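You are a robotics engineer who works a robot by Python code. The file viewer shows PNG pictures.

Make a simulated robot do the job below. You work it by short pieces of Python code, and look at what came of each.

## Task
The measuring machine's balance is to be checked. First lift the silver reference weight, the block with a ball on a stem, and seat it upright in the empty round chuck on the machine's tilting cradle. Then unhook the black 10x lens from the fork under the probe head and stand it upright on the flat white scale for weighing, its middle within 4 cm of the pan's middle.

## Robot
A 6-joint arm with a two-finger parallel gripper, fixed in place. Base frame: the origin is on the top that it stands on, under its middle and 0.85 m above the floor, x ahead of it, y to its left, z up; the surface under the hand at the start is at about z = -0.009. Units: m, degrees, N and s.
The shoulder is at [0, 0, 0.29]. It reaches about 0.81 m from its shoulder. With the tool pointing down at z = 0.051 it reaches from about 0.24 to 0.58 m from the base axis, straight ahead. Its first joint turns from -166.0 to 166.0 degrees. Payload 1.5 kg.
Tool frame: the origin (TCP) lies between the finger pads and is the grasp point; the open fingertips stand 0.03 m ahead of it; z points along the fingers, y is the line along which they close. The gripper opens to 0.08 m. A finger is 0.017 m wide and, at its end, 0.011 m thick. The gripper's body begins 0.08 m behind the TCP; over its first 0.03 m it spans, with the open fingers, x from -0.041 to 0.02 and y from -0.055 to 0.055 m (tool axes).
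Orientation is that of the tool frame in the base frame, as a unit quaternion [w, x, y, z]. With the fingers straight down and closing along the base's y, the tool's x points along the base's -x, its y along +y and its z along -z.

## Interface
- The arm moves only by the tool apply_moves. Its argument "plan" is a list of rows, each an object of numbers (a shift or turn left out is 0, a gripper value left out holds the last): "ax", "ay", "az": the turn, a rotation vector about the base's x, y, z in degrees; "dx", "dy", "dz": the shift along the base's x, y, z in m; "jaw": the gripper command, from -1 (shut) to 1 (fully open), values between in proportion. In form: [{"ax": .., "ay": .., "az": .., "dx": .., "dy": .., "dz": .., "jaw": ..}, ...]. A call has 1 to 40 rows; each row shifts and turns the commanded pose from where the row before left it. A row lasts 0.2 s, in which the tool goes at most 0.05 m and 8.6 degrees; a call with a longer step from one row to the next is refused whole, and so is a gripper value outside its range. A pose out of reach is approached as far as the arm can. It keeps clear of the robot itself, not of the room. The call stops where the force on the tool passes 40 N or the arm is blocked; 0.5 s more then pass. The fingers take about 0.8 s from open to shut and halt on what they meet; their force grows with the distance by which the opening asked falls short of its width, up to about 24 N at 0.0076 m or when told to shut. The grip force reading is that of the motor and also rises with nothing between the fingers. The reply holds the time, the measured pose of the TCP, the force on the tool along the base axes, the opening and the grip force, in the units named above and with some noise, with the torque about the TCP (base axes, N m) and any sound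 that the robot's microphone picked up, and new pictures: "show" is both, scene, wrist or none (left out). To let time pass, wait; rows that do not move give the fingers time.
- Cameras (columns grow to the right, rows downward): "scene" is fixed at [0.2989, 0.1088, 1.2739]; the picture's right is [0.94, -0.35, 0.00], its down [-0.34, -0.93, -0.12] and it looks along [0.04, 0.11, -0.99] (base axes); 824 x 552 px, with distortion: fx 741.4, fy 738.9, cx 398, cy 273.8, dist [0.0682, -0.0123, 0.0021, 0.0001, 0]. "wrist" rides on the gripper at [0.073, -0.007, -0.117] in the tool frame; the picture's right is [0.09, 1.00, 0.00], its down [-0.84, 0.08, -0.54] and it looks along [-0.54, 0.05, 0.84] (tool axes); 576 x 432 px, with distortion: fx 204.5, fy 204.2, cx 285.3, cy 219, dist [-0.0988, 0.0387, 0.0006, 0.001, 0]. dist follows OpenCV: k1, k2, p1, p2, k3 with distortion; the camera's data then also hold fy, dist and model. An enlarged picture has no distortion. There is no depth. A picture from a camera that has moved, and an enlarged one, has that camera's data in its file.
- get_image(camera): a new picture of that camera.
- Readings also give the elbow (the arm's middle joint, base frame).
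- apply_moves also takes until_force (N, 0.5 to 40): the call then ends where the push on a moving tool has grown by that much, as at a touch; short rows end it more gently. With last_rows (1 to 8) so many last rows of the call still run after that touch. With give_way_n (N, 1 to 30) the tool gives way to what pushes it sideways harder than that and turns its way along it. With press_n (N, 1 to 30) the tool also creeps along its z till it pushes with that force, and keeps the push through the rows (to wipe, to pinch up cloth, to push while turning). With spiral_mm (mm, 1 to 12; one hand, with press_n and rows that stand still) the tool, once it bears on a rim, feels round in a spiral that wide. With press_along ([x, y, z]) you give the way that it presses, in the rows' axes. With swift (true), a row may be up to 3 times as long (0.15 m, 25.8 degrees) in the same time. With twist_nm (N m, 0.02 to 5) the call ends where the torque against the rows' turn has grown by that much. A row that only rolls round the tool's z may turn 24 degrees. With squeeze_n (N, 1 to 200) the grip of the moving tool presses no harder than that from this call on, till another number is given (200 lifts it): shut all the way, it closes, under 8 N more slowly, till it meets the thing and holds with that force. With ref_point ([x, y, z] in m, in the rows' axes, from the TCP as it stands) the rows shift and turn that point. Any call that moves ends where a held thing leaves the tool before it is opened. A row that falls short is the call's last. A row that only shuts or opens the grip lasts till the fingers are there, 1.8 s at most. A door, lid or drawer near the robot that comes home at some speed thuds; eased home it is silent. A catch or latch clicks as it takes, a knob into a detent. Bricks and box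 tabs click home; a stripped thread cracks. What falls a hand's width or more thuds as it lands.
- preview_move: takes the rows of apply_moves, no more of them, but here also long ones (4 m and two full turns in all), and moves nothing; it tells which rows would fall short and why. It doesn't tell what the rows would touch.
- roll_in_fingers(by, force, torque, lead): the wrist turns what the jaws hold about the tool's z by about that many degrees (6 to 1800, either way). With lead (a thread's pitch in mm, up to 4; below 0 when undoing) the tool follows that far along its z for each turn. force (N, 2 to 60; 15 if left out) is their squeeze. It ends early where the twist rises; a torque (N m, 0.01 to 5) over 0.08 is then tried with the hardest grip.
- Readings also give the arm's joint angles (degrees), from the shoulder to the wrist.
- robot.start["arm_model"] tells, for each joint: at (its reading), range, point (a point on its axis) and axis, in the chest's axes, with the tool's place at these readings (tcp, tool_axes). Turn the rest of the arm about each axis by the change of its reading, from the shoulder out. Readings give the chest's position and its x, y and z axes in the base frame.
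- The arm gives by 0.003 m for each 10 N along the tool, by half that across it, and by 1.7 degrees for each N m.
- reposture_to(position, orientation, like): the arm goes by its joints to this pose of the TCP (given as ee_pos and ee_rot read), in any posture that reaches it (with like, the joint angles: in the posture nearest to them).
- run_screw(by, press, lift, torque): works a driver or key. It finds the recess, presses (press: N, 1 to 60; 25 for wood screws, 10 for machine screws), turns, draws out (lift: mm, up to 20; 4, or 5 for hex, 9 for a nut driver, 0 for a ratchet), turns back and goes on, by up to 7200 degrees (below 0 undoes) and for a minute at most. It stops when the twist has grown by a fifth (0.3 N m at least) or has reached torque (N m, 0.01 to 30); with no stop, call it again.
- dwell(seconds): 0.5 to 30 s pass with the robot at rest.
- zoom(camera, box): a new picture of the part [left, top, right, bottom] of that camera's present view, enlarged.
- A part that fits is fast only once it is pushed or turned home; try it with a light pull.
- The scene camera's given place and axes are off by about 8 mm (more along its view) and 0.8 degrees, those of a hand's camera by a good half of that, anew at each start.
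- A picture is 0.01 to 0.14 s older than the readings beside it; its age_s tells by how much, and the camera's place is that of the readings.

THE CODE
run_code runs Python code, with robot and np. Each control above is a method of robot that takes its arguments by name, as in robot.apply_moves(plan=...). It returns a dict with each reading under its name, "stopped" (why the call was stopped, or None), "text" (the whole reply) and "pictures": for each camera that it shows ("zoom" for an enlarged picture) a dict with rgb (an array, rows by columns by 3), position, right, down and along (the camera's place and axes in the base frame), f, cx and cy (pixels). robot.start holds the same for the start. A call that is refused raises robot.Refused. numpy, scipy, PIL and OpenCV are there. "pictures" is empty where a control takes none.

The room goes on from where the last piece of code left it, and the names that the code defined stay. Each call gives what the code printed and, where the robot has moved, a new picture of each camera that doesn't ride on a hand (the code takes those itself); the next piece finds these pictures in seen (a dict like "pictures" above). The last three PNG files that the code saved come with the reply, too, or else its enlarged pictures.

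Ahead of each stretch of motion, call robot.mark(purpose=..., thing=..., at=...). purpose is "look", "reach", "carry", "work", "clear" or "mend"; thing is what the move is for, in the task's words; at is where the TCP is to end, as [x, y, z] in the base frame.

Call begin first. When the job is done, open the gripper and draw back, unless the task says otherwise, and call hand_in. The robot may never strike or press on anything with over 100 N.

Request:
begin()

```text
The code runs in /workdir/runs/start0.
t: 0.0
ee_pos: [0.2379, -0.0384, 0.4915]
ee_rot: [0.0, 0.0, 1.0, -0.001]
ft_force: [-0.1, 0.0, -0.1]
wrist_torque: [-0.01, -0.01, 0.02]
opening: 0.0801
grasp_force: 0.1
joint angles: [9.4, -7.7, 0.0, 77.5, -55.9, 142.6, -65.3]
elbow: [-0.0102, 0.0003, 0.5897]
chest position: [-0.0006, -0.0003, 0.2903]
chest axes: [[1.0, 0.0, 0.0], [0.0, 1.0, 0.0], [0.0, 0.0, 1.0]]
at 0 s; pictures: scene
```

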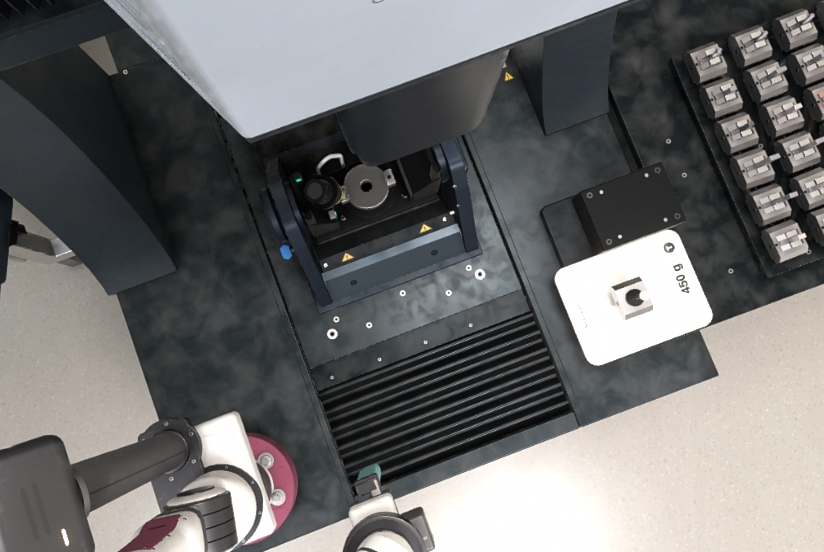

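```python
from PIL import Image
import json
print(robot.start.keys())
print(robot.start['arm_model'])
def save(p,name,scale=1):
    im=Image.fromarray(np.asarray(p['rgb']).astype(np.uint8))
    if scale!=1: im=im.resize((int(im.width*scale),int(im.height*scale)),Image.LANCZOS)
    im.save(name)
r=robot.get_image(camera='wrist')
p=r['pictures']['wrist']; print({k:v for k,v in p.items() if k!='rgb'})
W0=p
save(p,'w0.png',2)
r=robot.zoom(camera='scene',box=[250,110,490,290]); z1=r['pictures']['zoom']; save(z1,'z1.png'); print({k:v for k,v in z1.items() if k!='rgb'}, z1['rgb'].shape)
r=robot.zoom(camera='scene',box=[540,210,740,370]); z2=r['pictures']['zoom']; save(z2,'z2.png')
```

```text
dict_keys(['stopped', 'text', 't', 'ee_pos', 'ee_rot', 'ft_force', 'wrist_torque', 'opening', 'grasp_force', 'joint angles', 'elbow', 'chest position', 'chest axes', 'pictures', 'arm_model'])
{'at': [9.39, -7.71, 0.0, 77.46, -55.9, 142.62, -65.29], 'range': [[-164.0, 164.0], [-84.0, 118.0], [0.0, 0.0], [2.0, 147.0], [-164.0, 164.0], [-164.0, 164.0], [-172.0, 172.0]], 'point': [[0.0, 0.0, -0.1], [0.0, 0.0, 0.0], [-0.0119, 0.002, 0.0892], [-0.0104, 0.0017, 0.3013], [0.0623, -0.0103, 0.3605], [0.2385, -0.0394, 0.4264], [0.2386, -0.0394, 0.3564]], 'axis': [[0.0, 0.0, -1.0], [0.1632, 0.9866, 0.0], [0.0, 0.0, 0.0], [0.1632, 0.9866, 0.0], [0.9256, -0.1531, 0.3462], [0.7871, 0.3619, -0.4996], [0.0007, 0.0003, -1.0]], 'slides': [False, False, False, False, False, False, False], 'tcp': [0.2387, -0.0394, 0.2014], 'tool_axes': [[-1.0, 0.0004, -0.0006], [0.0004, 1.0, 0.0003], [0.0007, 0.0003, -1.0]]}
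{'position': array([ 0.1658, -0.0462,  0.6087]), 'right': array([-9.040e-02,  9.959e-01,  7.000e-04]), 'down': array([0.8371, 0.0756, 0.5418]), 'along': array([ 0.5396,  0.0497, -0.8405]), 'f': 204.5, 'cx': 285.3, 'cy': 219.0, 'fy': 204.2, 'dist': array([-0.0988,  0.0387,  0.0006,  0.001 ,  0.    ]), 'model': 'radial', 'age_s': 0.047}
{'position': array([0.2989, 0.1088, 1.2739]), 'right': array([ 0.938 , -0.3465,  0.    ]), 'down': array([-0.3441, -0.9314, -0.1188]), 'along': array([ 0.0412,  0.1114, -0.9929]), 'f': 2258.9, 'cx': 496.8, 'cy': 499.7, 'age_s': 0.107} (549, 824, 3)
at 0 s; pictures: w0.png, z1.png, z2.png
```

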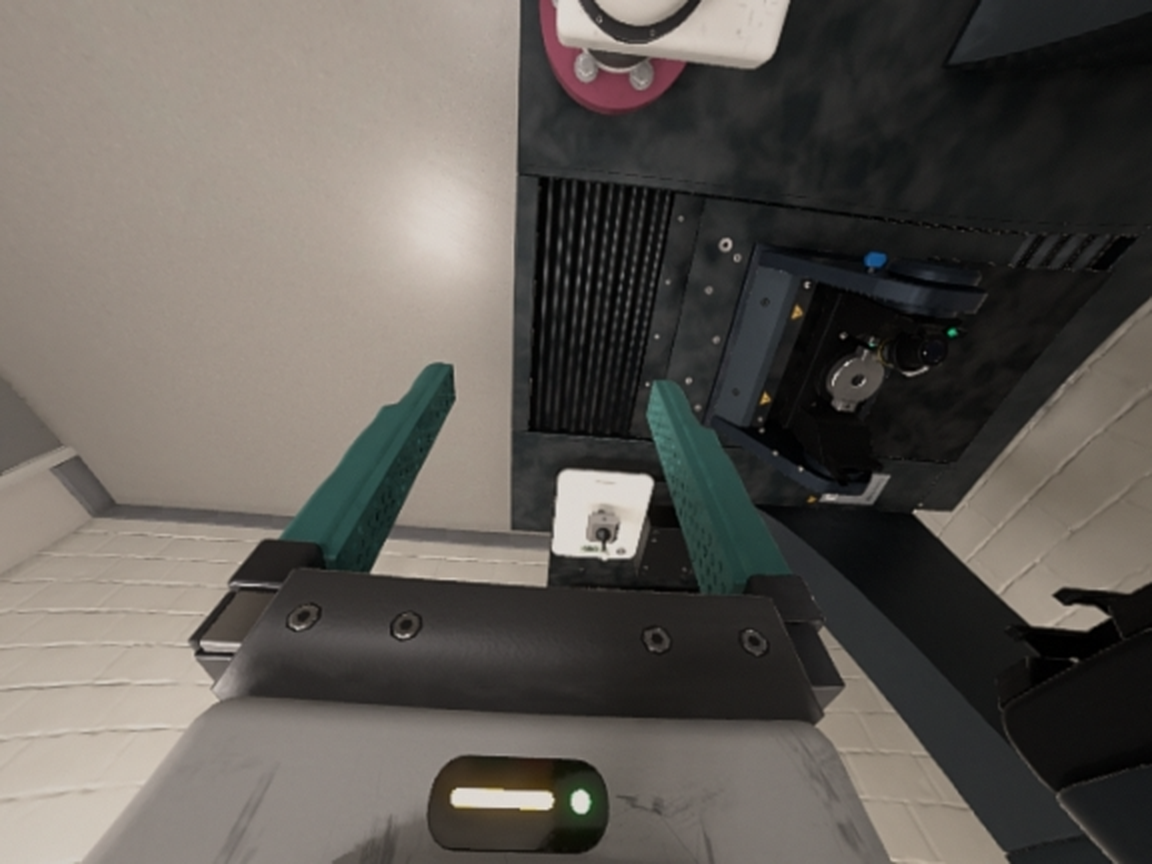

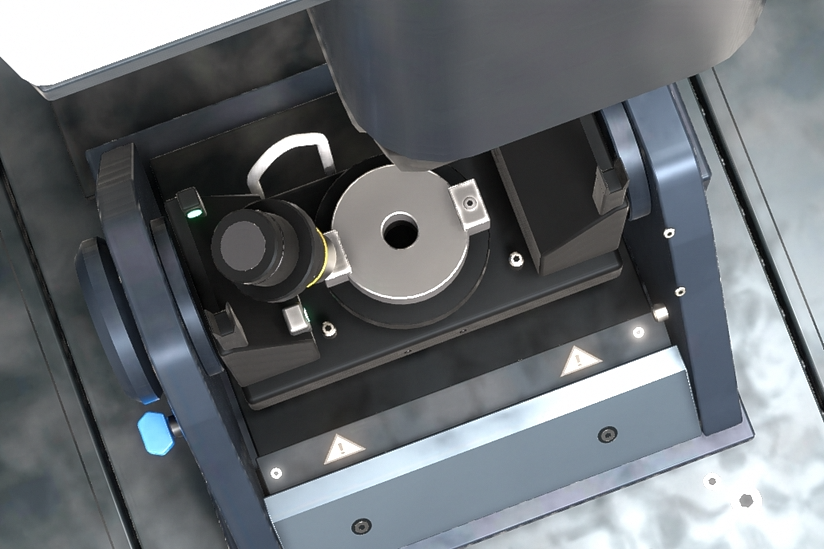

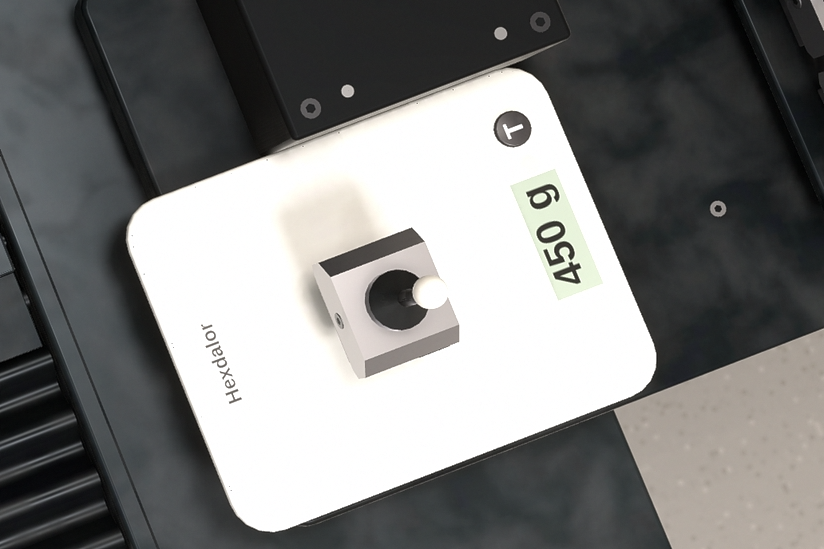

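```python
import cv2
from scipy.spatial.transform import Rotation as Rot
S0=robot.get_image(camera='scene')['pictures']['scene']
print({k:v for k,v in S0.items() if k!='rgb'})
def ray(p,u,v):
    f=p['f']; fy=p.get('fy',f)
    if p.get('dist') is not None:
        K=np.array([[f,0,p['cx']],[0,fy,p['cy']],[0,0,1.]])
        xy=cv2.undistortPointsIter(np.array([[[u,v]]],float),K,np.array(p['dist'],float),None,None,(3,100,1e-9))[0,0]
    else: xy=np.array([(u-p['cx'])/f,(v-p['cy'])/fy])
    d=xy[0]*np.array(p['right'])+xy[1]*np.array(p['down'])+np.array(p['along'])
    return np.array(p['position'],float),d/np.linalg.norm(d)
def atz(p,u,v,z):
    o,d=ray(p,u,v); return o+d*(z-o[2])/d[2]
def proj(p,X):
    X=np.atleast_2d(np.array(X,float))-np.array(p['position'])
    c=np.stack([X@np.array(p['right']),X@np.array(p['down']),X@np.array(p['along'])],1)
    f=p['f']; fy=p.get('fy',f)
    K=np.array([[f,0,p['cx']],[0,fy,p['cy']],[0,0,1.]])
    d=np.array(p['dist'],float) if p.get('dist') is not None else np.zeros(5)
    return cv2.projectPoints(c,np.zeros(3),np.zeros(3),K,d)[0][:,0]
def tri(*obs):
    A=np.zeros((3,3));b=np.zeros(3);rs=[]
    for p,u,v in obs:
        o,d=ray(p,u,v);M=np.eye(3)-np.outer(d,d);A+=M;b+=M@o;rs.append((o,M))
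    X=np.linalg.solve(A,b)
    return X.round(4),[round(float(np.linalg.norm(M@(X-o))),4) for o,M in rs]
def zoom(cam,box,name,gamma=1):
    z=robot.zoom(camera=cam,box=box)['pictures']['zoom']
    a=(255*(np.asarray(z['rgb'])/255.)**gamma).astype(np.uint8)
    Image.fromarray(a).save(name); return z
np.set_printoptions(precision=4,suppress=True)
zw1=zoom('wrist',[265,220,345,290],'a.png')
zw2=zoom('wrist',[390,140,500,225],'b.png',0.6)
zw3=zoom('wrist',[440,260,576,400],'c.png',0.5)
print(zw1['rgb'].shape,zw2['rgb'].shape,zw3['rgb'].shape)
```

```text
{'position': array([0.2989, 0.1088, 1.2739]), 'right': array([ 0.938 , -0.3465,  0.    ]), 'down': array([-0.3441, -0.9314, -0.1188]), 'along': array([ 0.0412,  0.1114, -0.9929]), 'f': 741.4, 'cx': 398.0, 'cy': 273.8, 'fy': 738.9, 'dist': array([ 0.0682, -0.0123,  0.0021,  0.0001,  0.    ]), 'model': 'radial', 'age_s': 0.107}
(435, 576, 3) (435, 576, 3) (435, 576, 3)
at 0 s; pictures: a.png, b.png, c.png
```

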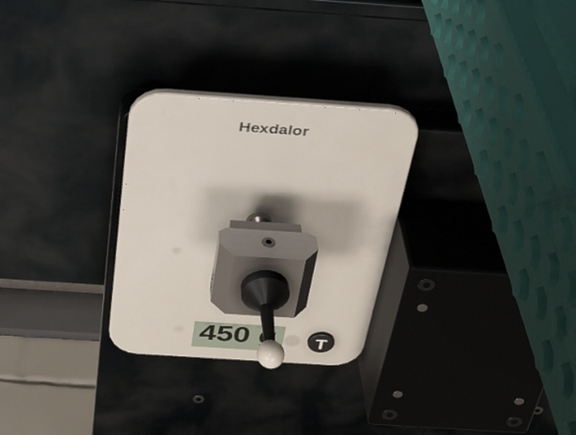

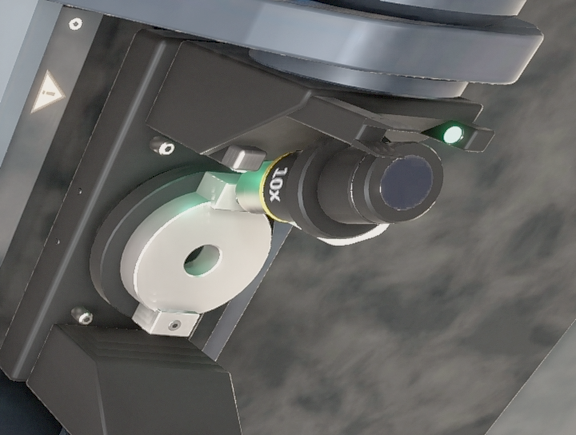

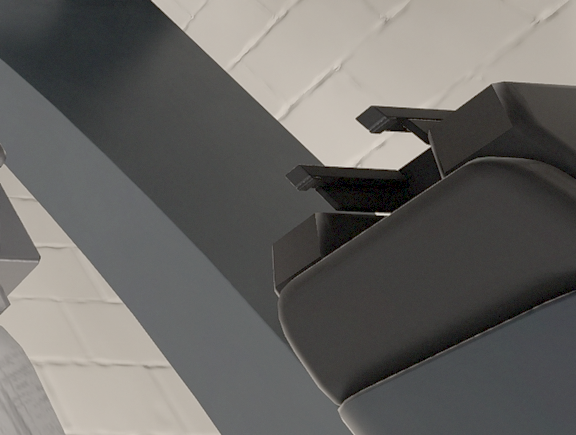

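```python
print('lens top',tri((z1,243,245),(zw2,405,181)))
print('chuck',tri((z1,400,231),(zw2,203,260)))
print('led',tri((z1,194,212),(zw2,454,133)))
print('chuck screw',tri((z1,470,204),(zw2,175,325)))
print('screw',tri((z1,329,329),(zw2,166,149)))
print('screw2',tri((z1,516,260),(zw2,86,318)))
print('screw3',tri((z1,276,473),(zw2,76,24)))
print('ball',tri((z2,430,292),(zw1,270,354)))
print('T',tri((z2,512,129),(zw1,320,342)))
print('setscrew',tri((z2,339,321),(zw1,268,242)))
print('box screw',tri((z2,310,108),(zw1,425,285)))
print('table screw',tri((z2,718,208),(zw1,198,399)))
zs3=zoom('scene',[285,150,375,225],'a.png',0.55)
zs4=zoom('scene',[595,265,675,330],'b.png',1)
zw4=zoom('wrist',[430,155,490,200],'c.png',0.5)
```

```text
lens top (array([0.2772, 0.3919, 0.1767]), [0.0073, 0.0073])
chuck (array([0.3564, 0.3914, 0.0902]), [0.0079, 0.0079])
led (array([0.2589, 0.4227, 0.1548]), [0.007, 0.007])
chuck screw (array([0.3961, 0.3904, 0.0965]), [0.0081, 0.0081])
screw (array([0.3029, 0.361 , 0.0605]), [0.0079, 0.0079])
screw2 (array([0.4114, 0.3597, 0.064 ]), [0.0083, 0.0083])
screw3 (array([0.2473, 0.3027, 0.0231]), [0.0076, 0.0076])
ball (array([0.6888, 0.0672, 0.143 ]), [0.0086, 0.0086])
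T (array([0.7948, 0.1238, 0.0359]), [0.0094, 0.0094])
setscrew (array([0.6649, 0.0674, 0.0813]), [0.0088, 0.0088])
box screw (array([0.6923, 0.1658, 0.079 ]), [0.0095, 0.0095])
table screw (array([0.8819, 0.0517, 0.0175]), [0.0093, 0.0093])
at 0 s; pictures: a.png, b.png, c.png
```

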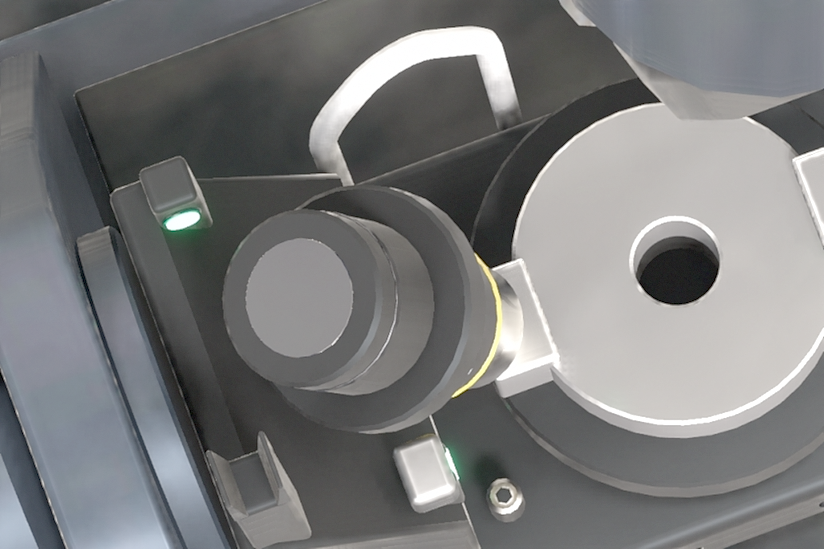

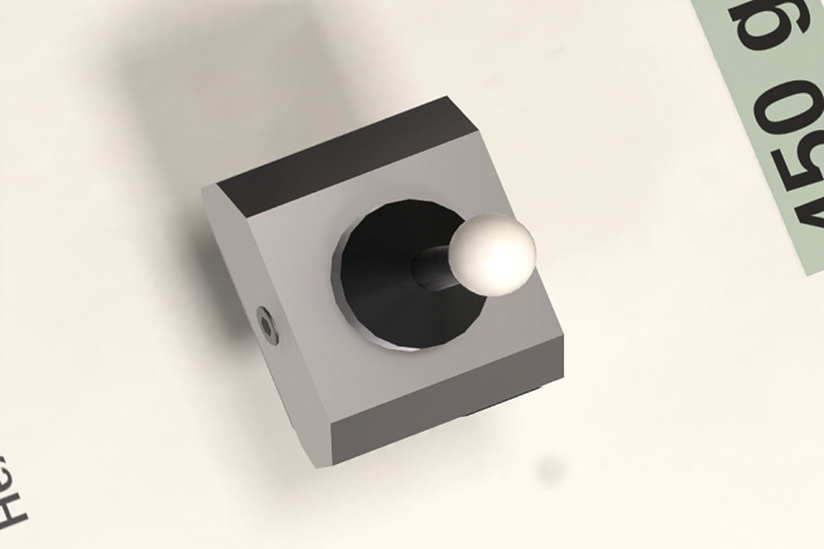

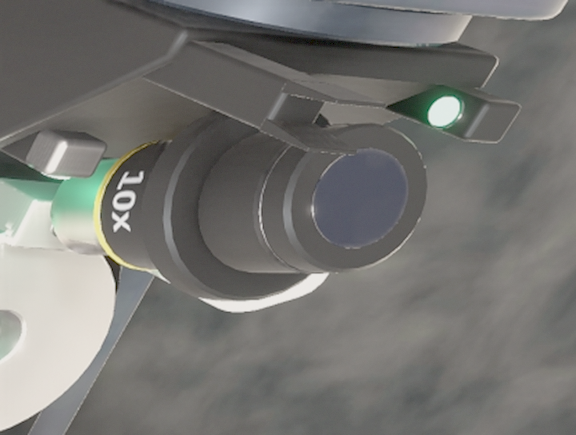

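```python
zw5=zoom('wrist',[490,280,576,350],'a.png',0.4)
zs5=zoom('scene',[320,60,520,200],'b.png',0.6)
zw6=zoom('wrist',[340,100,576,432],'c.png',0.55)
for uv in [(298,178),(370,120),(380,214),(275,245),(495,85)]:
    print(ray(zw3,*uv))
```

```text
(array([ 0.1658, -0.0462,  0.6087]), array([ 0.5368,  0.7663, -0.3532]))
(array([ 0.1658, -0.0462,  0.6087]), array([ 0.4609,  0.8059, -0.3718]))
(array([ 0.1658, -0.0462,  0.6087]), array([ 0.5214,  0.7953, -0.3093]))
(array([ 0.1658, -0.0462,  0.6087]), array([ 0.5935,  0.7417, -0.3125]))
(array([ 0.1658, -0.0462,  0.6087]), array([ 0.3843,  0.851 , -0.3579]))
at 0 s; pictures: a.png, b.png, c.png
```

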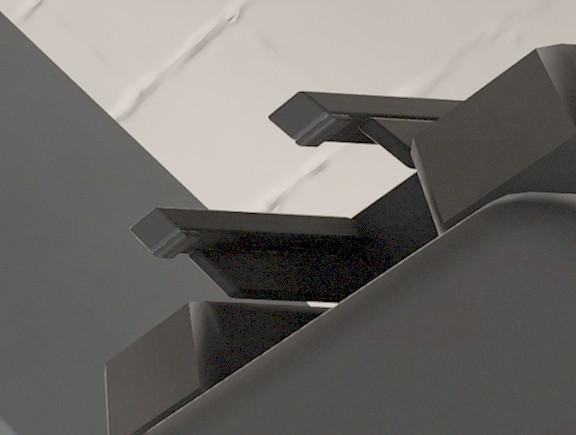

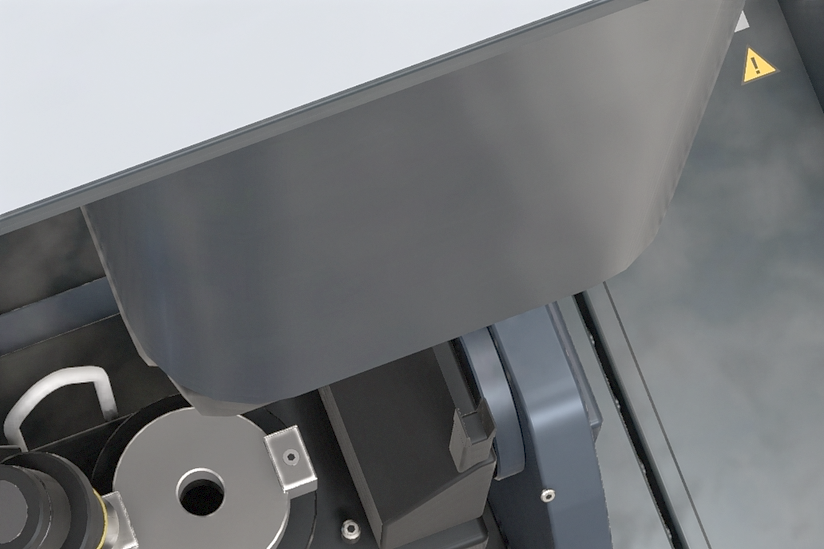

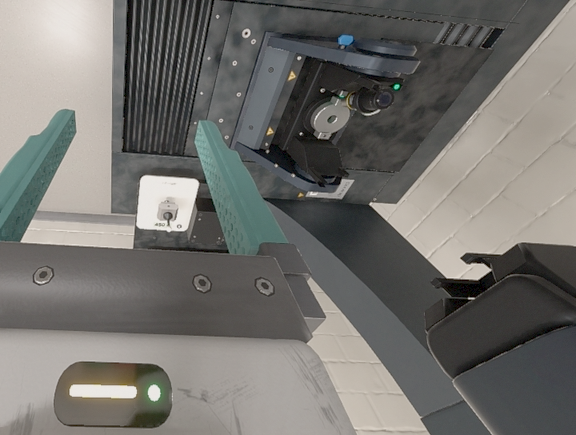

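```python
from PIL import ImageDraw
def Rq(q): return Rot.from_quat([q[1],q[2],q[3],q[0]]).as_matrix()
LMs={'A':(332,334,0),'B':(336,319,0),'C':(369,325,0),'D':(402,293,0),'E':(448,293,0),'F':(469,268,0),'G':(480,274,0),
'H1':(589,195,.065),'H2':(658,171,.065),'H3':(678,216,.065),'H4':(609,241,.065),'W1':(601,192,.065),'W2':(646,176,.065),'W3':(666,219,.065),'W4':(620,236,.065),
'T':(669,247,.02),'I1':(730,271,0),'s1':(332,377,0),'s2':(380,359,0),'s3':(425,342,0),'s4':(470,325,0)}
LM={k:atz(S0,*v) for k,v in LMs.items()}
LM['cs']=atz(z1,470,204,.08); LM['k1']=atz(z1,329,329,.045); LM['k2']=atz(z1,516,260,.045); LM['k3']=atz(z1,276,473,.01); LM['k4']=atz(z1,638,332,.01)
LM['led']=atz(z1,194,212,.14); LM['hole']=atz(z1,400,231,.075); LM['b1']=atz(z1,361,526,.01); LM['b2']=atz(z1,608,435,.01); LM['ball']=atz(z2,430,292,.13)
def patches(cam,p,names,fname,half=48,shift=(0,0),gamma=.7,pf=None):
    H,Wd=p['rgb'].shape[:2]; out={}
    for k in names:
        X=LM[k]
        if (X-p['position'])@p['along']<0.02: continue
        u,v=(proj(p,X)[0] if pf is None else pf(p,X)[0])+np.array(shift)
        if not(6<u<Wd-6 and 6<v<H-6): continue
        bw,bh=Wd/6,H/6
        l=int(np.clip(u-bw/2,0,Wd-bw-1)); t=int(np.clip(v-bh/2,0,H-bh-1))
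        z=robot.zoom(camera=cam,box=[l,t,l+int(bw),t+int(bh)])['pictures']['zoom']
        o,d=ray(p,u,v); c=proj(z,o+d)[0]
        x0,y0=int(c[0])-half,int(c[1])-half
        im=Image.fromarray(np.asarray(z['rgb']).astype(np.uint8)).crop((x0,y0,x0+2*half,y0+2*half))
        out[k]=dict(z=z,x0=x0,y0=y0,im=np.array(im))
    sheet(out,fname,gamma); return out
def sheet(out,fname,gamma=.7,cols=8,cell=144):
    n=len(out); sh=Image.new('RGB',(cols*cell,((n+cols-1)//cols)*cell)); dr=ImageDraw.Draw(sh)
    for i,(k,o) in enumerate(out.items()):
        a=(255*(o['im']/255.)**gamma).astype(np.uint8); s=cell/a.shape[0]
        X,Y=(i%cols)*cell,(i//cols)*cell; o['cell']=(X,Y,s)
        sh.paste(Image.fromarray(a).resize((cell,cell),Image.BICUBIC),(X,Y)); dr.text((X+2,Y+2),k,fill=(255,0,0)); dr.rectangle((X,Y,X+cell,Y+cell),outline=(0,0,255))
        if 'uv' in o:
            u,v=X+(o['uv'][0]-o['x0']+.5)*s-.5,Y+(o['uv'][1]-o['y0']+.5)*s-.5
            dr.line((u-4,v,u+4,v),fill=(255,0,0)); dr.line((u,v-4,u,v+4),fill=(255,0,0))
    sh.save(fname)
PS=patches('scene',S0,list(LM),'a.png')
for k in ['A','G','T','hole','ball']: print(k,proj(W0,LM[k]))
PW0=patches('wrist',W0,list(LM),'b.png',shift=(0,-3))
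```

```text
A [[369.7596 120.0967]]
G [[348.8562 206.19  ]]
T [[314.5008 272.6885]]
hole [[431.6976 184.4564]]
ball [[306.7082 274.3559]]
at 0 s; pictures: a.png, b.png
```

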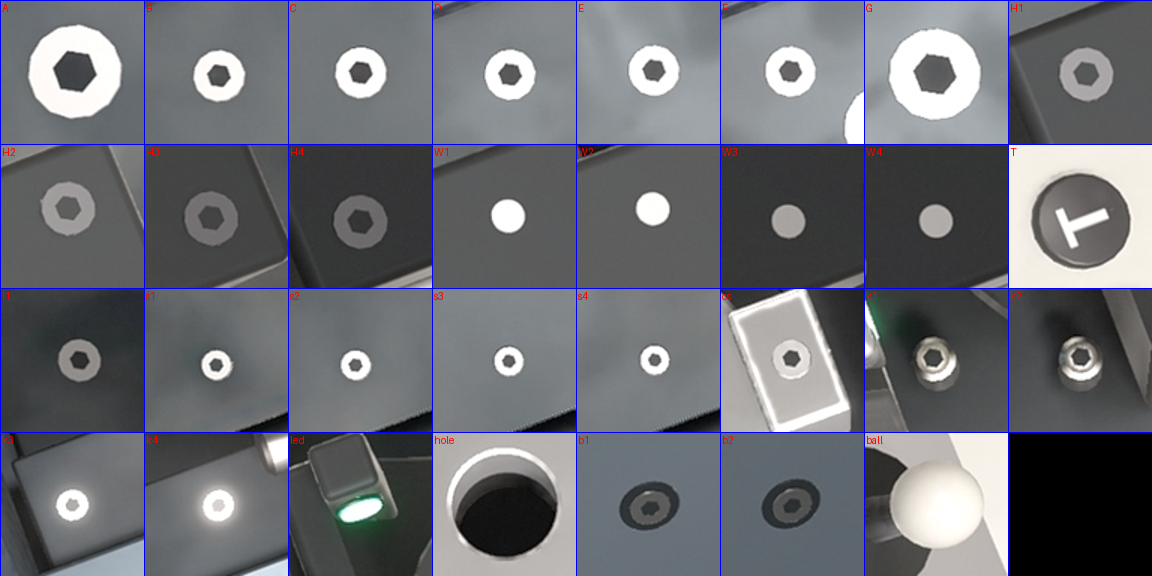

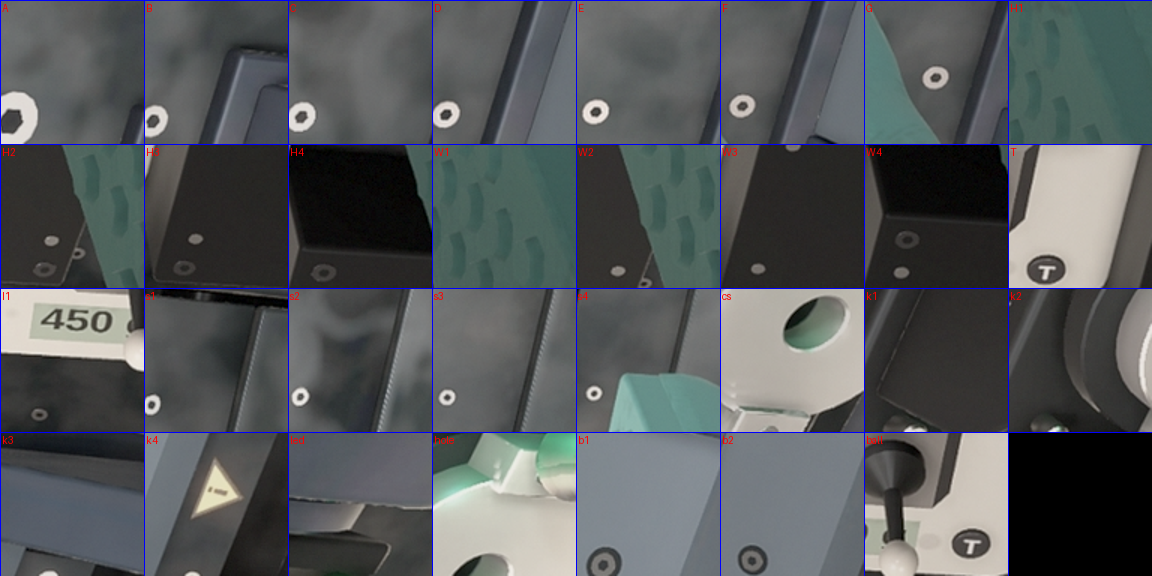

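```python
def pick(out,d):
    for k,(u,v) in d.items():
        o=out[k]; X,Y,s=o['cell']; o['uv']=np.array([(u-X+.5)/s-.5+o['x0'],(v-Y+.5)/s-.5+o['y0']])
def refine(out,rad,skip=()):
    # point-symmetry refinement
    from scipy.ndimage import map_coordinates
    from scipy.optimize import minimize
    for k,o in out.items():
        if 'uv' not in o or k in skip: continue
        g=cv2.GaussianBlur(o['im'].astype(np.float32).mean(2),(0,0),0.8)
        r=rad(k); yy,xx=np.mgrid[-r:r+1,-r:r+1]; m=xx**2+yy**2<=r*r; xx=xx[m];yy=yy[m]
        c0=o['uv']-[o['x0'],o['y0']]
        def f(c):
            a=map_coordinates(g,[c[1]+yy,c[0]+xx],order=1,mode='nearest'); b=map_coordinates(g,[c[1]-yy,c[0]-xx],order=1,mode='nearest')
            return np.mean(np.abs(a-b))
        s=minimize(f,c0,method='Nelder-Mead',options=dict(initial_simplex=[c0,c0+[.7,0],c0+[0,.7]],xatol=.02))
        if np.linalg.norm(s.x-c0)<2.0: o['uv']=s.x+[o['x0'],o['y0']]
        else: print('far',k,s.x-c0)
pick(PS,dict(A=(75,71),B=(219,76),C=(361,72),D=(510,74),E=(653,70),F=(790,71),G=(935,74),H1=(1086,74),H2=(68,208),H3=(211,218),H4=(360,221),W1=(508,216),W2=(652,208),W3=(788,221),W4=(936,221),T=(1081,221),I1=(79,360),s1=(216,365),s2=(355,365),s3=(508,361),s4=(654,360),cs=(791,358),k1=(933,358),k2=(1081,357),k3=(72,505),k4=(218,505),led=(360,509),hole=(503,504),b1=(649,506),b2=(791,504),ball=(937,504)))
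refine(PS,lambda k:36 if k in('A','G','T') else 22,skip=('cs','k1','k2','led','hole','b1','b2','ball','T'))
sheet(PS,'a.png')
PW0=patches('wrist',W0,list(LM),'b.png',shift=(-4,3))
```

```text
at 0 s; pictures: a.png, b.png
```

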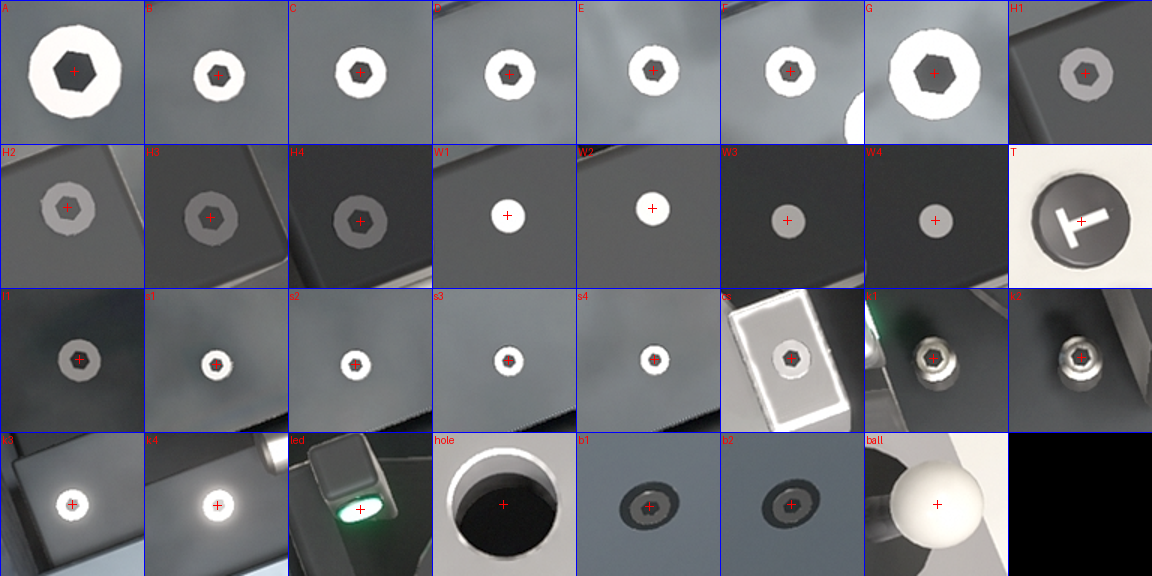

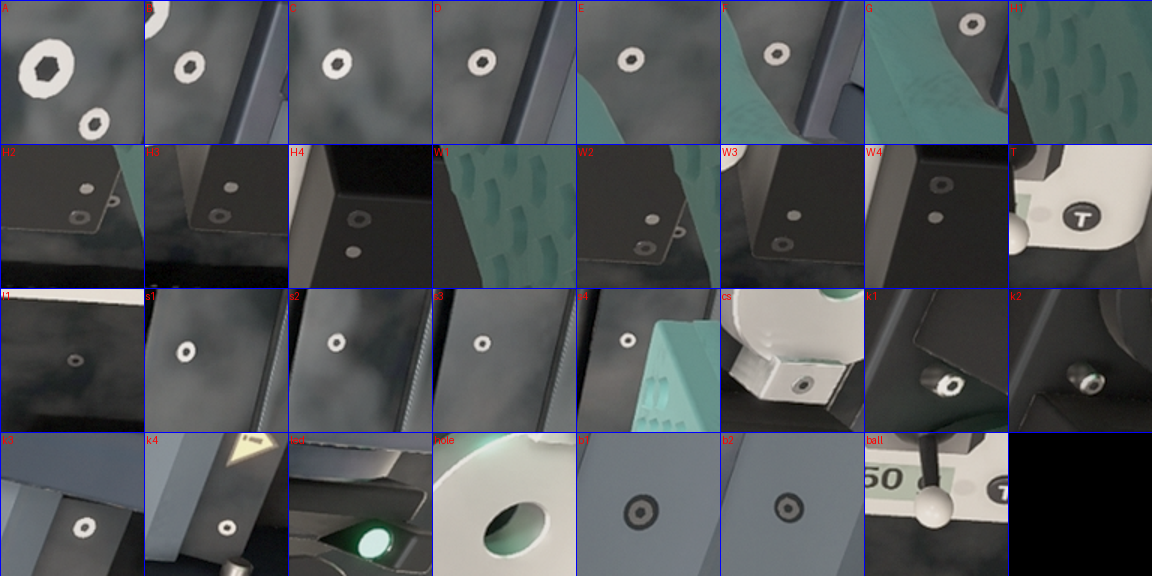

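```python
pick(PW0,dict(A=(46,69),B=(189,67),C=(337,64),D=(482,62),E=(630,59),F=(777,54),H2=(79,217),H3=(219,215),H4=(359,219),W2=(652,219),W3=(794,215),W4=(935,217),T=(1081,217),I1=(75,360),s1=(186,351),s2=(336,342),s3=(482,343),s4=(628,340),cs=(802,384),k1=(952,385),k2=(1092,383),k3=(84,527),k4=(227,527),led=(374,542),hole=(517,529),b1=(641,512),b2=(789,507),ball=(934,507)))
refine(PW0,lambda k:22 if k=='A' else 11,skip=('cs','k1','k2','led','hole','b1','b2','ball','T','H2','H3','s4'))
from scipy.optimize import least_squares
VIEWS=[dict(cam='scene',P=PS),dict(cam='wrist',P=PW0)]
CAL={'scene':np.zeros(6),'wrist':np.zeros(6)}
def axes(p):
    A=np.stack([p['right'],p['down'],p['along']],1).astype(float); U,_,Vt=np.linalg.svd(A); return U@Vt
VIEWS[0]['p']=S0; VIEWS[1]['p']=W0
def corr(p,cam,base=None,c=None):
    # corrected copy of picture p; base = unzoomed picture whose axes define the mount frame
    c=CAL[cam] if c is None else c
    A=axes(base if base is not None else p)
    dR=Rot.from_rotvec(A@c[:3]).as_matrix(); B=dR@axes(p)
    q=dict(p); q['position']=np.array(p['position'])+A@c[3:]; q['right'],q['down'],q['along']=B.T
    return q
print(np.abs(axes(zw5)-axes(W0)).max(), zw5['position'],zw1['position'],W0['position'])
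GROUPS=[['B','C','D','E','F'],['s1','s2','s3','s4'],['H1','H2','H3','H4'],['W1','W2','W3','W4'],['k3','k4'],['k1','k2'],['b1','b2'],['A','G']]
def BA(verbose=True):
    obs=[]
    for i,V in enumerate(VIEWS):
        for k,o in V['P'].items():
            if 'uv' in o:
                z=o['z']; d=np.array([(o['uv'][0]-z['cx'])/z['f'],(o['uv'][1]-z['cy'])/z['f'],1]); obs.append((i,k,d/np.linalg.norm(d),o.get('w',1)))
    names=[k for k in LM if sum(o[1]==k for o in obs)>=2]; obs=[o for o in obs if o[1] in names]
    nv=len(VIEWS)
    x0=np.concatenate([CAL['scene'],CAL['wrist'],np.zeros(6*nv)]+[LM[k] for k in names])
    As=[axes(V['p']) for V in VIEWS]
    vi=np.array([o[0] for o in obs]); ki=np.array([names.index(o[1]) for o in obs]); D=np.array([o[2] for o in obs]); w=np.array([o[3] for o in obs])
    sig=np.array([0.0002 if VIEWS[i]['cam']=='scene' else 0.0006 for i in vi])
    def res(x):
        cal={'scene':x[:6],'wrist':x[6:12]}; pv=x[12:12+6*nv].reshape(-1,6); X=x[12+6*nv:].reshape(-1,3)
        Rs=[];Os=[]
        for i,V in enumerate(VIEWS):
            c=cal[V['cam']]+pv[i]; Rs.append(As[i]@Rot.from_rotvec(c[:3]).as_matrix()); Os.append(V['p']['position']+As[i]@c[3:])
        Rs=np.array(Rs);Os=np.array(Os)
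        v=np.einsum('nij,ni->nj',Rs[vi],X[ki]-Os[vi]); L=np.linalg.norm(v,axis=1); v/=L[:,None]
        r=[((v-D)*(w/np.sqrt(sig**2+(0.00015/L)**2))[:,None]).ravel(), x[:3]/0.012,x[3:6]/[.007,.007,.012],x[6:9]/0.007,x[9:12]/0.004,(pv/([.0015]*3+[.0004]*3)).ravel()]
        for g in GROUPS:
            zz=np.array([X[names.index(k),2] for k in g if k in names])
            if len(zz)>1: r.append((zz-zz.mean())/0.0003)
        r.append([(X[names.index('I1'),2]-0.001)/0.003])
        return np.concatenate(r)
    s=least_squares(res,x0,loss='soft_l1',f_scale=2,x_scale=0.001)
    x=s.x; CAL['scene']=x[:6]; CAL['wrist']=x[6:12]
    for i,V in enumerate(VIEWS): V['c']=CAL[V['cam']]+x[12+6*i:18+6*i]
    sd=np.sqrt(np.diag(np.linalg.inv(s.jac.T@s.jac)))
    for j,k in enumerate(names):
        LM[k]=x[12+6*nv+3*j:][:3]
        if verbose: print(k,LM[k],sd[12+6*nv+3*j:][:3])
    e=np.linalg.norm(s.fun[:3*len(obs)].reshape(-1,3),axis=1)
    print('scene',np.degrees(x[:3]),x[3:6]); print('wrist',np.degrees(x[6:9]),x[9:12],'sd',np.degrees(sd[6:9]),sd[9:12]); print('rms',np.sqrt((e**2).mean()),[(o[0],o[1],round(float(a),1)) for o,a in zip(obs,e) if a>3])
BA()
```

```text
0.0 [ 0.1658 -0.0462  0.6087] [ 0.1658 -0.0462  0.6087] [ 0.1658 -0.0462  0.6087]
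A [ 0.2184  0.1846 -0.0245] [0.0049 0.0056 0.0044]
B [ 0.2338  0.2063 -0.0242] [0.005  0.0057 0.004 ]
C [ 0.2843  0.1766 -0.0242] [0.0051 0.0056 0.004 ]
D [ 0.3594  0.2089 -0.0242] [0.0054 0.0058 0.004 ]
E [ 0.4358  0.1814 -0.0242] [0.0057 0.0059 0.0039]
F [ 0.4851  0.2104 -0.0243] [0.0059 0.006  0.0039]
H2 [0.8253 0.2478 0.0675] [0.0077 0.0068 0.0031]
H3 [0.8256 0.1642 0.0675] [0.0076 0.0066 0.0031]
H4 [0.705  0.1638 0.0675] [0.0068 0.0062 0.0031]
W2 [0.8052 0.2462 0.0672] [0.0076 0.0067 0.0031]
W3 [0.8055 0.1658 0.0672] [0.0075 0.0065 0.0031]
W4 [0.7251 0.1654 0.0672] [0.0069 0.0062 0.0031]
T [0.8105 0.1209 0.0234] [0.0076 0.0066 0.0034]
I1 [0.9011 0.047  0.0018] [0.0081 0.007  0.003 ]
s1 [ 0.1919  0.1134 -0.0309] [0.0048 0.0055 0.004 ]
s2 [ 0.2805  0.1137 -0.0309] [0.005  0.0056 0.004 ]
s3 [ 0.367   0.1141 -0.0309] [0.0053 0.0056 0.004 ]
s4 [ 0.4525  0.1145 -0.0308] [0.0057 0.0058 0.004 ]
cs [0.4008 0.3871 0.094 ] [0.0056 0.006  0.0039]
k1 [0.3062 0.3561 0.0621] [0.0053 0.0059 0.0039]
k2 [0.4164 0.3563 0.0619] [0.0057 0.0061 0.0039]
k3 [0.2509 0.2955 0.0286] [0.0051 0.0058 0.0039]
k4 [0.4692 0.2997 0.0287] [0.0059 0.0061 0.0039]
led [0.2625 0.4161 0.157 ] [0.0052 0.0058 0.0039]
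hole [0.3603 0.3869 0.0903] [0.0055 0.006  0.0039]
b1 [0.285  0.2531 0.0082] [0.0051 0.0057 0.0039]
b2 [0.4343 0.2537 0.0082] [0.0057 0.0059 0.0039]
ball [0.7032 0.0638 0.1307] [0.0066 0.0058 0.003 ]
scene [-0.364   0.3673  0.1175] [ 0.0054 -0.0025 -0.0078]
wrist [-0.0728  0.1383 -0.0311] [ 0.0001 -0.003   0.0011] sd [0.2193 0.3264 0.3286] [0.0037 0.0038 0.0036]
rms 0.2787723007582529 []
at 0 s; pictures: none, as the robot has not moved
```

```python
def C(p,i): return corr(p,VIEWS[i]['cam'],c=VIEWS[i]['c'])
zw7=zoom('wrist',[282,245,322,285],'a.png',0.8)
print('setscrew',tri((C(zs4,0),267,326),(C(zw1,1),268,242)))
print('lens top',tri((C(zs3,0),300,297),(C(zw4,1),360,198)))
AM=robot.start['arm_model']; CH=np.array([0,0,0.29])
def FK(q,full=False):
    T=np.eye(4); pts=[]
    for i in range(7):
        a=np.array(AM['axis'][i]); pt=np.array(AM['point'][i])
        pts.append(T[:3,:3]@pt+T[:3,3]+CH)
        if i==2: continue
        R=Rot.from_rotvec(a/np.linalg.norm(a)*np.radians(q[i]-AM['at'][i])).as_matrix(); M=np.eye(4); M[:3,:3]=R; M[:3,3]=pt-R@pt; T=T@M
    p=T[:3,:3]@np.array(AM['tcp'])+T[:3,3]+CH; R=T[:3,:3]@np.array(AM['tool_axes']).T
    return (p,R,pts) if full else (p,R)
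IDX=[0,1,3,4,5,6]; LO=np.array(AM['range'])[IDX,0]; HI=np.array(AM['range'])[IDX,1]
def IK(p,R,q0):
    def f(x):
        q=np.zeros(7);q[IDX]=x;P,Q=FK(q); return np.concatenate([(P-p)*5,Rot.from_matrix(Q@R.T).as_rotvec()])
    s=least_squares(f,np.clip(np.array(q0)[IDX],LO+.01,HI-.01),bounds=(LO,HI)); q=np.zeros(7);q[IDX]=s.x
    return q,np.linalg.norm(s.fun)
R0=np.diag([-1.,1,-1])
def ori(yaw,tilt,roll=0): return (Rot.from_euler('z',yaw,degrees=True)*Rot.from_euler('y',-tilt,degrees=True)).as_matrix()@R0@Rot.from_euler('z',roll,degrees=True).as_matrix()
def follow(q,p1,R1,n=12):
    p0,Ra=FK(q); rv=Rot.from_matrix(R1@Ra.T).as_rotvec(); worst=0
    for s in np.linspace(0,1,n+1)[1:]:
        q,e=IK(p0+(np.array(p1)-p0)*s,Rot.from_rotvec(rv*s).as_matrix()@Ra,q); worst=max(worst,e)
    return q,round(worst,4)
q0=np.array(robot.start['joint angles'])
for t in [35,40,45,50,60]:
    q,e=follow(q0,[0.70,0.064,0.075],ori(0,t)); print(t,q.round(0),e)
    for yaw in [0,47,70,90]:
        q2,e=follow(q,[0.36,0.387,0.125],ori(yaw,t)); print('   ',yaw,q2.round(0),e,FK(q2,True)[2][5],FK(q2,True)[2][3])
```

```text
setscrew (array([0.6786, 0.0636, 0.0677]), [0.0, 0.0])
lens top (array([0.2808, 0.386 , 0.1794]), [0.0001, 0.0001])
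35 [ -6.  78.   0.  31. -17.  42.  -1.] 0.0
    0 [-59.  44.   0.  91. -64.  45.  88.] 0.0 [0.231  0.387  0.3093] [0.1181 0.1977 0.4846]
    47 [-47.  37.   0. 105.  -2.   3.   0.] 0.0 [0.272  0.2926 0.3093] [0.1389 0.1494 0.512 ]
    70 [-40.  39.   0. 102.  58.  21. -93.] 0.0 [0.3158 0.2657 0.3093] [0.1613 0.1357 0.5056]
    90 [ -36.   43.    0.   93.   44.   40. -108.] 0.0 [0.3599 0.2579 0.3093] [0.1839 0.1318 0.4893]
40 [ -7.  73.   0.  44. -18.  27.   8.] 0.0
    0 [-61.  44.   0.  93. -75.  46.  99.] 0.0 [0.2154 0.387  0.2974] [0.1126 0.2022 0.4833]
    47 [-47.  37.   0. 110.   2.  -7.   1.] 0.0 [0.2613 0.2812 0.2973] [0.1381 0.1486 0.513 ]
    70 [ -39.   39.    0.  105.   83.   22. -119.] 0.0 [0.3104 0.2511 0.2974] [0.1635 0.1322 0.5061]
    90 [ -34.   43.    0.   96.   56.   41. -121.] 0.0 [0.3599 0.2424 0.2974] [0.1883 0.1268 0.4884]
45 [ -7.  71.   0.  52. -25.  15.  22.] 0.0
    0 [-63.  45.   0.  95. -85.  48. 108.] 0.0 [0.2009 0.387  0.2841] [0.1078 0.2076 0.4802]
    47 [ -49.   37.    0.  112. -164.   15.  159.] 0.0663 [0.2453 0.2839 0.2893] [0.133  0.154  0.5125]
    70 [ -38.   39.    0.  109.  102.   27. -141.] 0.0 [0.3055 0.2375 0.2841] [0.1672 0.13   0.5046]
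    90 [ -32.   44.    0.   98.   65.   44. -133.] 0.0 [0.3599 0.2279 0.2841] [0.1938 0.1227 0.4857]
50 [ -7.  70.   0.  58. -66.   7.  67.] 0.0
    0 [-64.  46.   0.  97. -94.  52. 116.] 0.0 [0.1877 0.387  0.2697] [0.1038 0.2139 0.4753]
    47 [ -51.   37.    0.  114. -164.   23.  156.] 0.1059 [0.2323 0.2832 0.2794] [0.1304 0.1589 0.5106]
    70 [ -49.   36.    0.  108. -164.    6.  147.] 0.3404 [0.2543 0.2953 0.3044] [0.1316 0.1529 0.514 ]
    90 [-31.  45.   0. 100. -82. -48.  61.] 0.0 [0.36   0.2146 0.2696] [0.2003 0.1194 0.4811]
60 [  -7.   70.    0.   66. -162.   19.  157.] 0.0
    0 [ -67.   50.    0.   99. -109.   62.  126.] 0.0 [0.1652 0.387  0.2375] [0.0977 0.2287 0.4604]
    47 [ -54.   39.    0.  117. -164.   39.  152.] 0.1901 [0.208  0.2855 0.2583] [0.1258 0.1726 0.5028]
    70 [ -52.   36.    0.  112. -164.   18.  145.] 0.4467 [0.2333 0.2944 0.2916] [0.1257 0.1586 0.5135]
    90 [ -28.   48.    0.  102.   82.   59. -162.] 0.6254 [0.3599 0.1922 0.2375] [0.2155 0.1151 0.4667]
at 0 s; pictures: a.png
```

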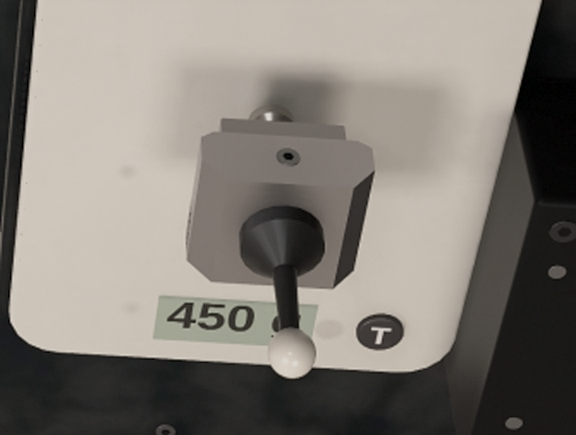

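```python
a=C(zs4,0); b=C(zw7,1)
for n,u,v in [('top n+y',(247,217),(353,188)),('top f+y',(479,130),(332,289)),('top f-y',(563,335),(212,282)),('out n+y',(216,182),(375,171)),('out f+y',(447,96),(354,272)),('out f-y',(564,377),(188,262)),('out n-y',(331,466),(198,163)),('low n+y',(202,188),(375,150)),('low n-y',(316,468),(202,139))]:
    print(n,tri((a,*u),(b,*v)))
def atplane(p,u,v,ax,val):
    o,d=ray(p,u,v); return o+d*(val-o[ax])/d[ax]
for uv in [(215,132),(358,141),(222,119),(345,126)]: print(uv,atplane(b,*uv,0,0.68),atplane(b,*uv,0,0.683))
print('peg',atz(b,272,106,0.022),atz(b,250,120,.022),atz(b,293,120,.022))
c=C(z2,0)
for uv in [(120,212),(535,58),(668,385),(250,545)]: print('pan',atz(c,*uv,0.022))
print('head',tri((C(zs5,0),203,415),(C(zw3,1),495,85)),tri((C(zs5,0),203,415),(C(zw3,1),430,130)))
for uv in [(246,139),(620,8),(105,0)]:
    print([atz(C(S0,0),*uv,z) for z in (.6,.7,.8,.9)])
zs6=zoom('scene',[320,440,460,552],'a.png',0.7)
zs7=zoom('scene',[0,330,330,552],'b.png',0.7)
```

```text
top n+y (array([0.6791, 0.0849, 0.0801]), [0.0, 0.0])
top f+y (array([0.7276, 0.085 , 0.0801]), [0.0001, 0.0001])
top f-y (array([0.7272, 0.0429, 0.0808]), [0.0003, 0.0003])
out n+y (array([0.6786, 0.0932, 0.0719]), [0.0001, 0.0001])
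out f+y (array([0.727 , 0.0932, 0.0722]), [0.0002, 0.0002])
out f-y (array([0.7272, 0.0349, 0.0723]), [0.0003, 0.0003])
out n-y (array([0.6783, 0.0338, 0.0736]), [0.0008, 0.0008])
low n+y (array([0.6782, 0.0935, 0.0626]), [0.0006, 0.0006])
low n-y (array([0.6786, 0.0347, 0.0622]), [0.0002, 0.0002])
(215, 132) [0.68   0.0397 0.0568] [0.683  0.0402 0.0536]
(358, 141) [0.68   0.0891 0.0566] [0.683  0.0898 0.0534]
(222, 119) [0.68   0.0424 0.0502] [0.683  0.0429 0.0469]
(345, 126) [0.68   0.0852 0.0496] [0.683  0.086  0.0463]
peg [0.6983 0.064  0.022 ] [0.7057 0.057  0.022 ] [0.7043 0.0725 0.022 ]
pan [0.6108 0.1505 0.022 ]
pan [0.8355 0.1501 0.022 ]
pan [ 0.8336 -0.0244  0.022 ]
pan [ 0.6096 -0.0249  0.022 ]
head (array([0.3435, 0.3295, 0.447 ]), [0.0099, 0.0099]) (array([0.3553, 0.3215, 0.4532]), [0.0039, 0.0039])
[array([0.2462, 0.349 , 0.6   ]), array([0.2548, 0.3137, 0.7   ]), array([0.2633, 0.2784, 0.8   ]), array([0.2719, 0.2432, 0.9   ])]
[array([0.6235, 0.3457, 0.6   ]), array([0.5768, 0.3109, 0.7   ]), array([0.53  , 0.2761, 0.8   ]), array([0.4832, 0.2413, 0.9   ])]
[array([0.1669, 0.5217, 0.6   ]), array([0.1871, 0.4611, 0.7   ]), array([0.2073, 0.4005, 0.8   ]), array([0.2274, 0.3399, 0.9   ])]
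at 0 s; pictures: a.png, b.png
```

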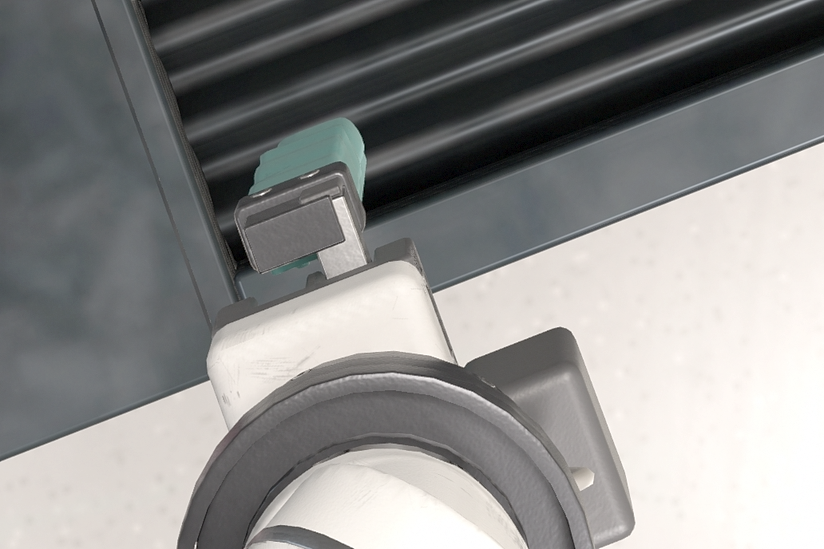

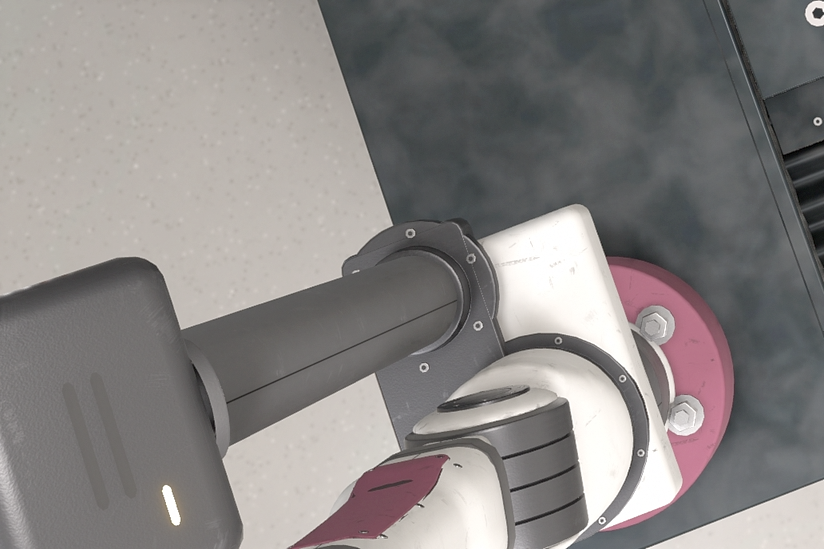

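```python
def show(p,name,gamma=1,scale=1,crop=None,lines=(),pts=()):
    a=(255*(np.asarray(p['rgb'])/255.)**gamma).astype(np.uint8); im=Image.fromarray(a); x0=y0=0
    if crop: im=im.crop(crop); x0,y0=crop[:2]
    im=im.resize((int(im.width*scale),int(im.height*scale)),Image.BICUBIC); d=ImageDraw.Draw(im)
    for L in lines:
        uv=(proj(p,L)-[x0,y0]+.5)*scale-.5; d.line([tuple(x) for x in uv],fill=(255,0,0),width=1)
    for X in pts:
        u,v=(proj(p,X)[0]-[x0,y0]+.5)*scale-.5; d.line((u-5,v,u+5,v),fill=(0,255,255)); d.line((u,v-5,u,v+5),fill=(0,255,255))
    im.save(name)
def circ(c,ax,r,n=72):
    ax=np.array(ax,float);ax/=np.linalg.norm(ax); e1=np.cross(ax,[0,1,0.001]);e1/=np.linalg.norm(e1);e2=np.cross(ax,e1); t=np.linspace(0,2*np.pi,n+1)[:,None]
    return np.array(c)+r*(np.cos(t)*e1+np.sin(t)*e2)
show(zs3,'a.png',.55,2,(100,130,600,549)); show(zw4,'b.png',.5,2)
```

```text
at 0 s; pictures: a.png, b.png
```

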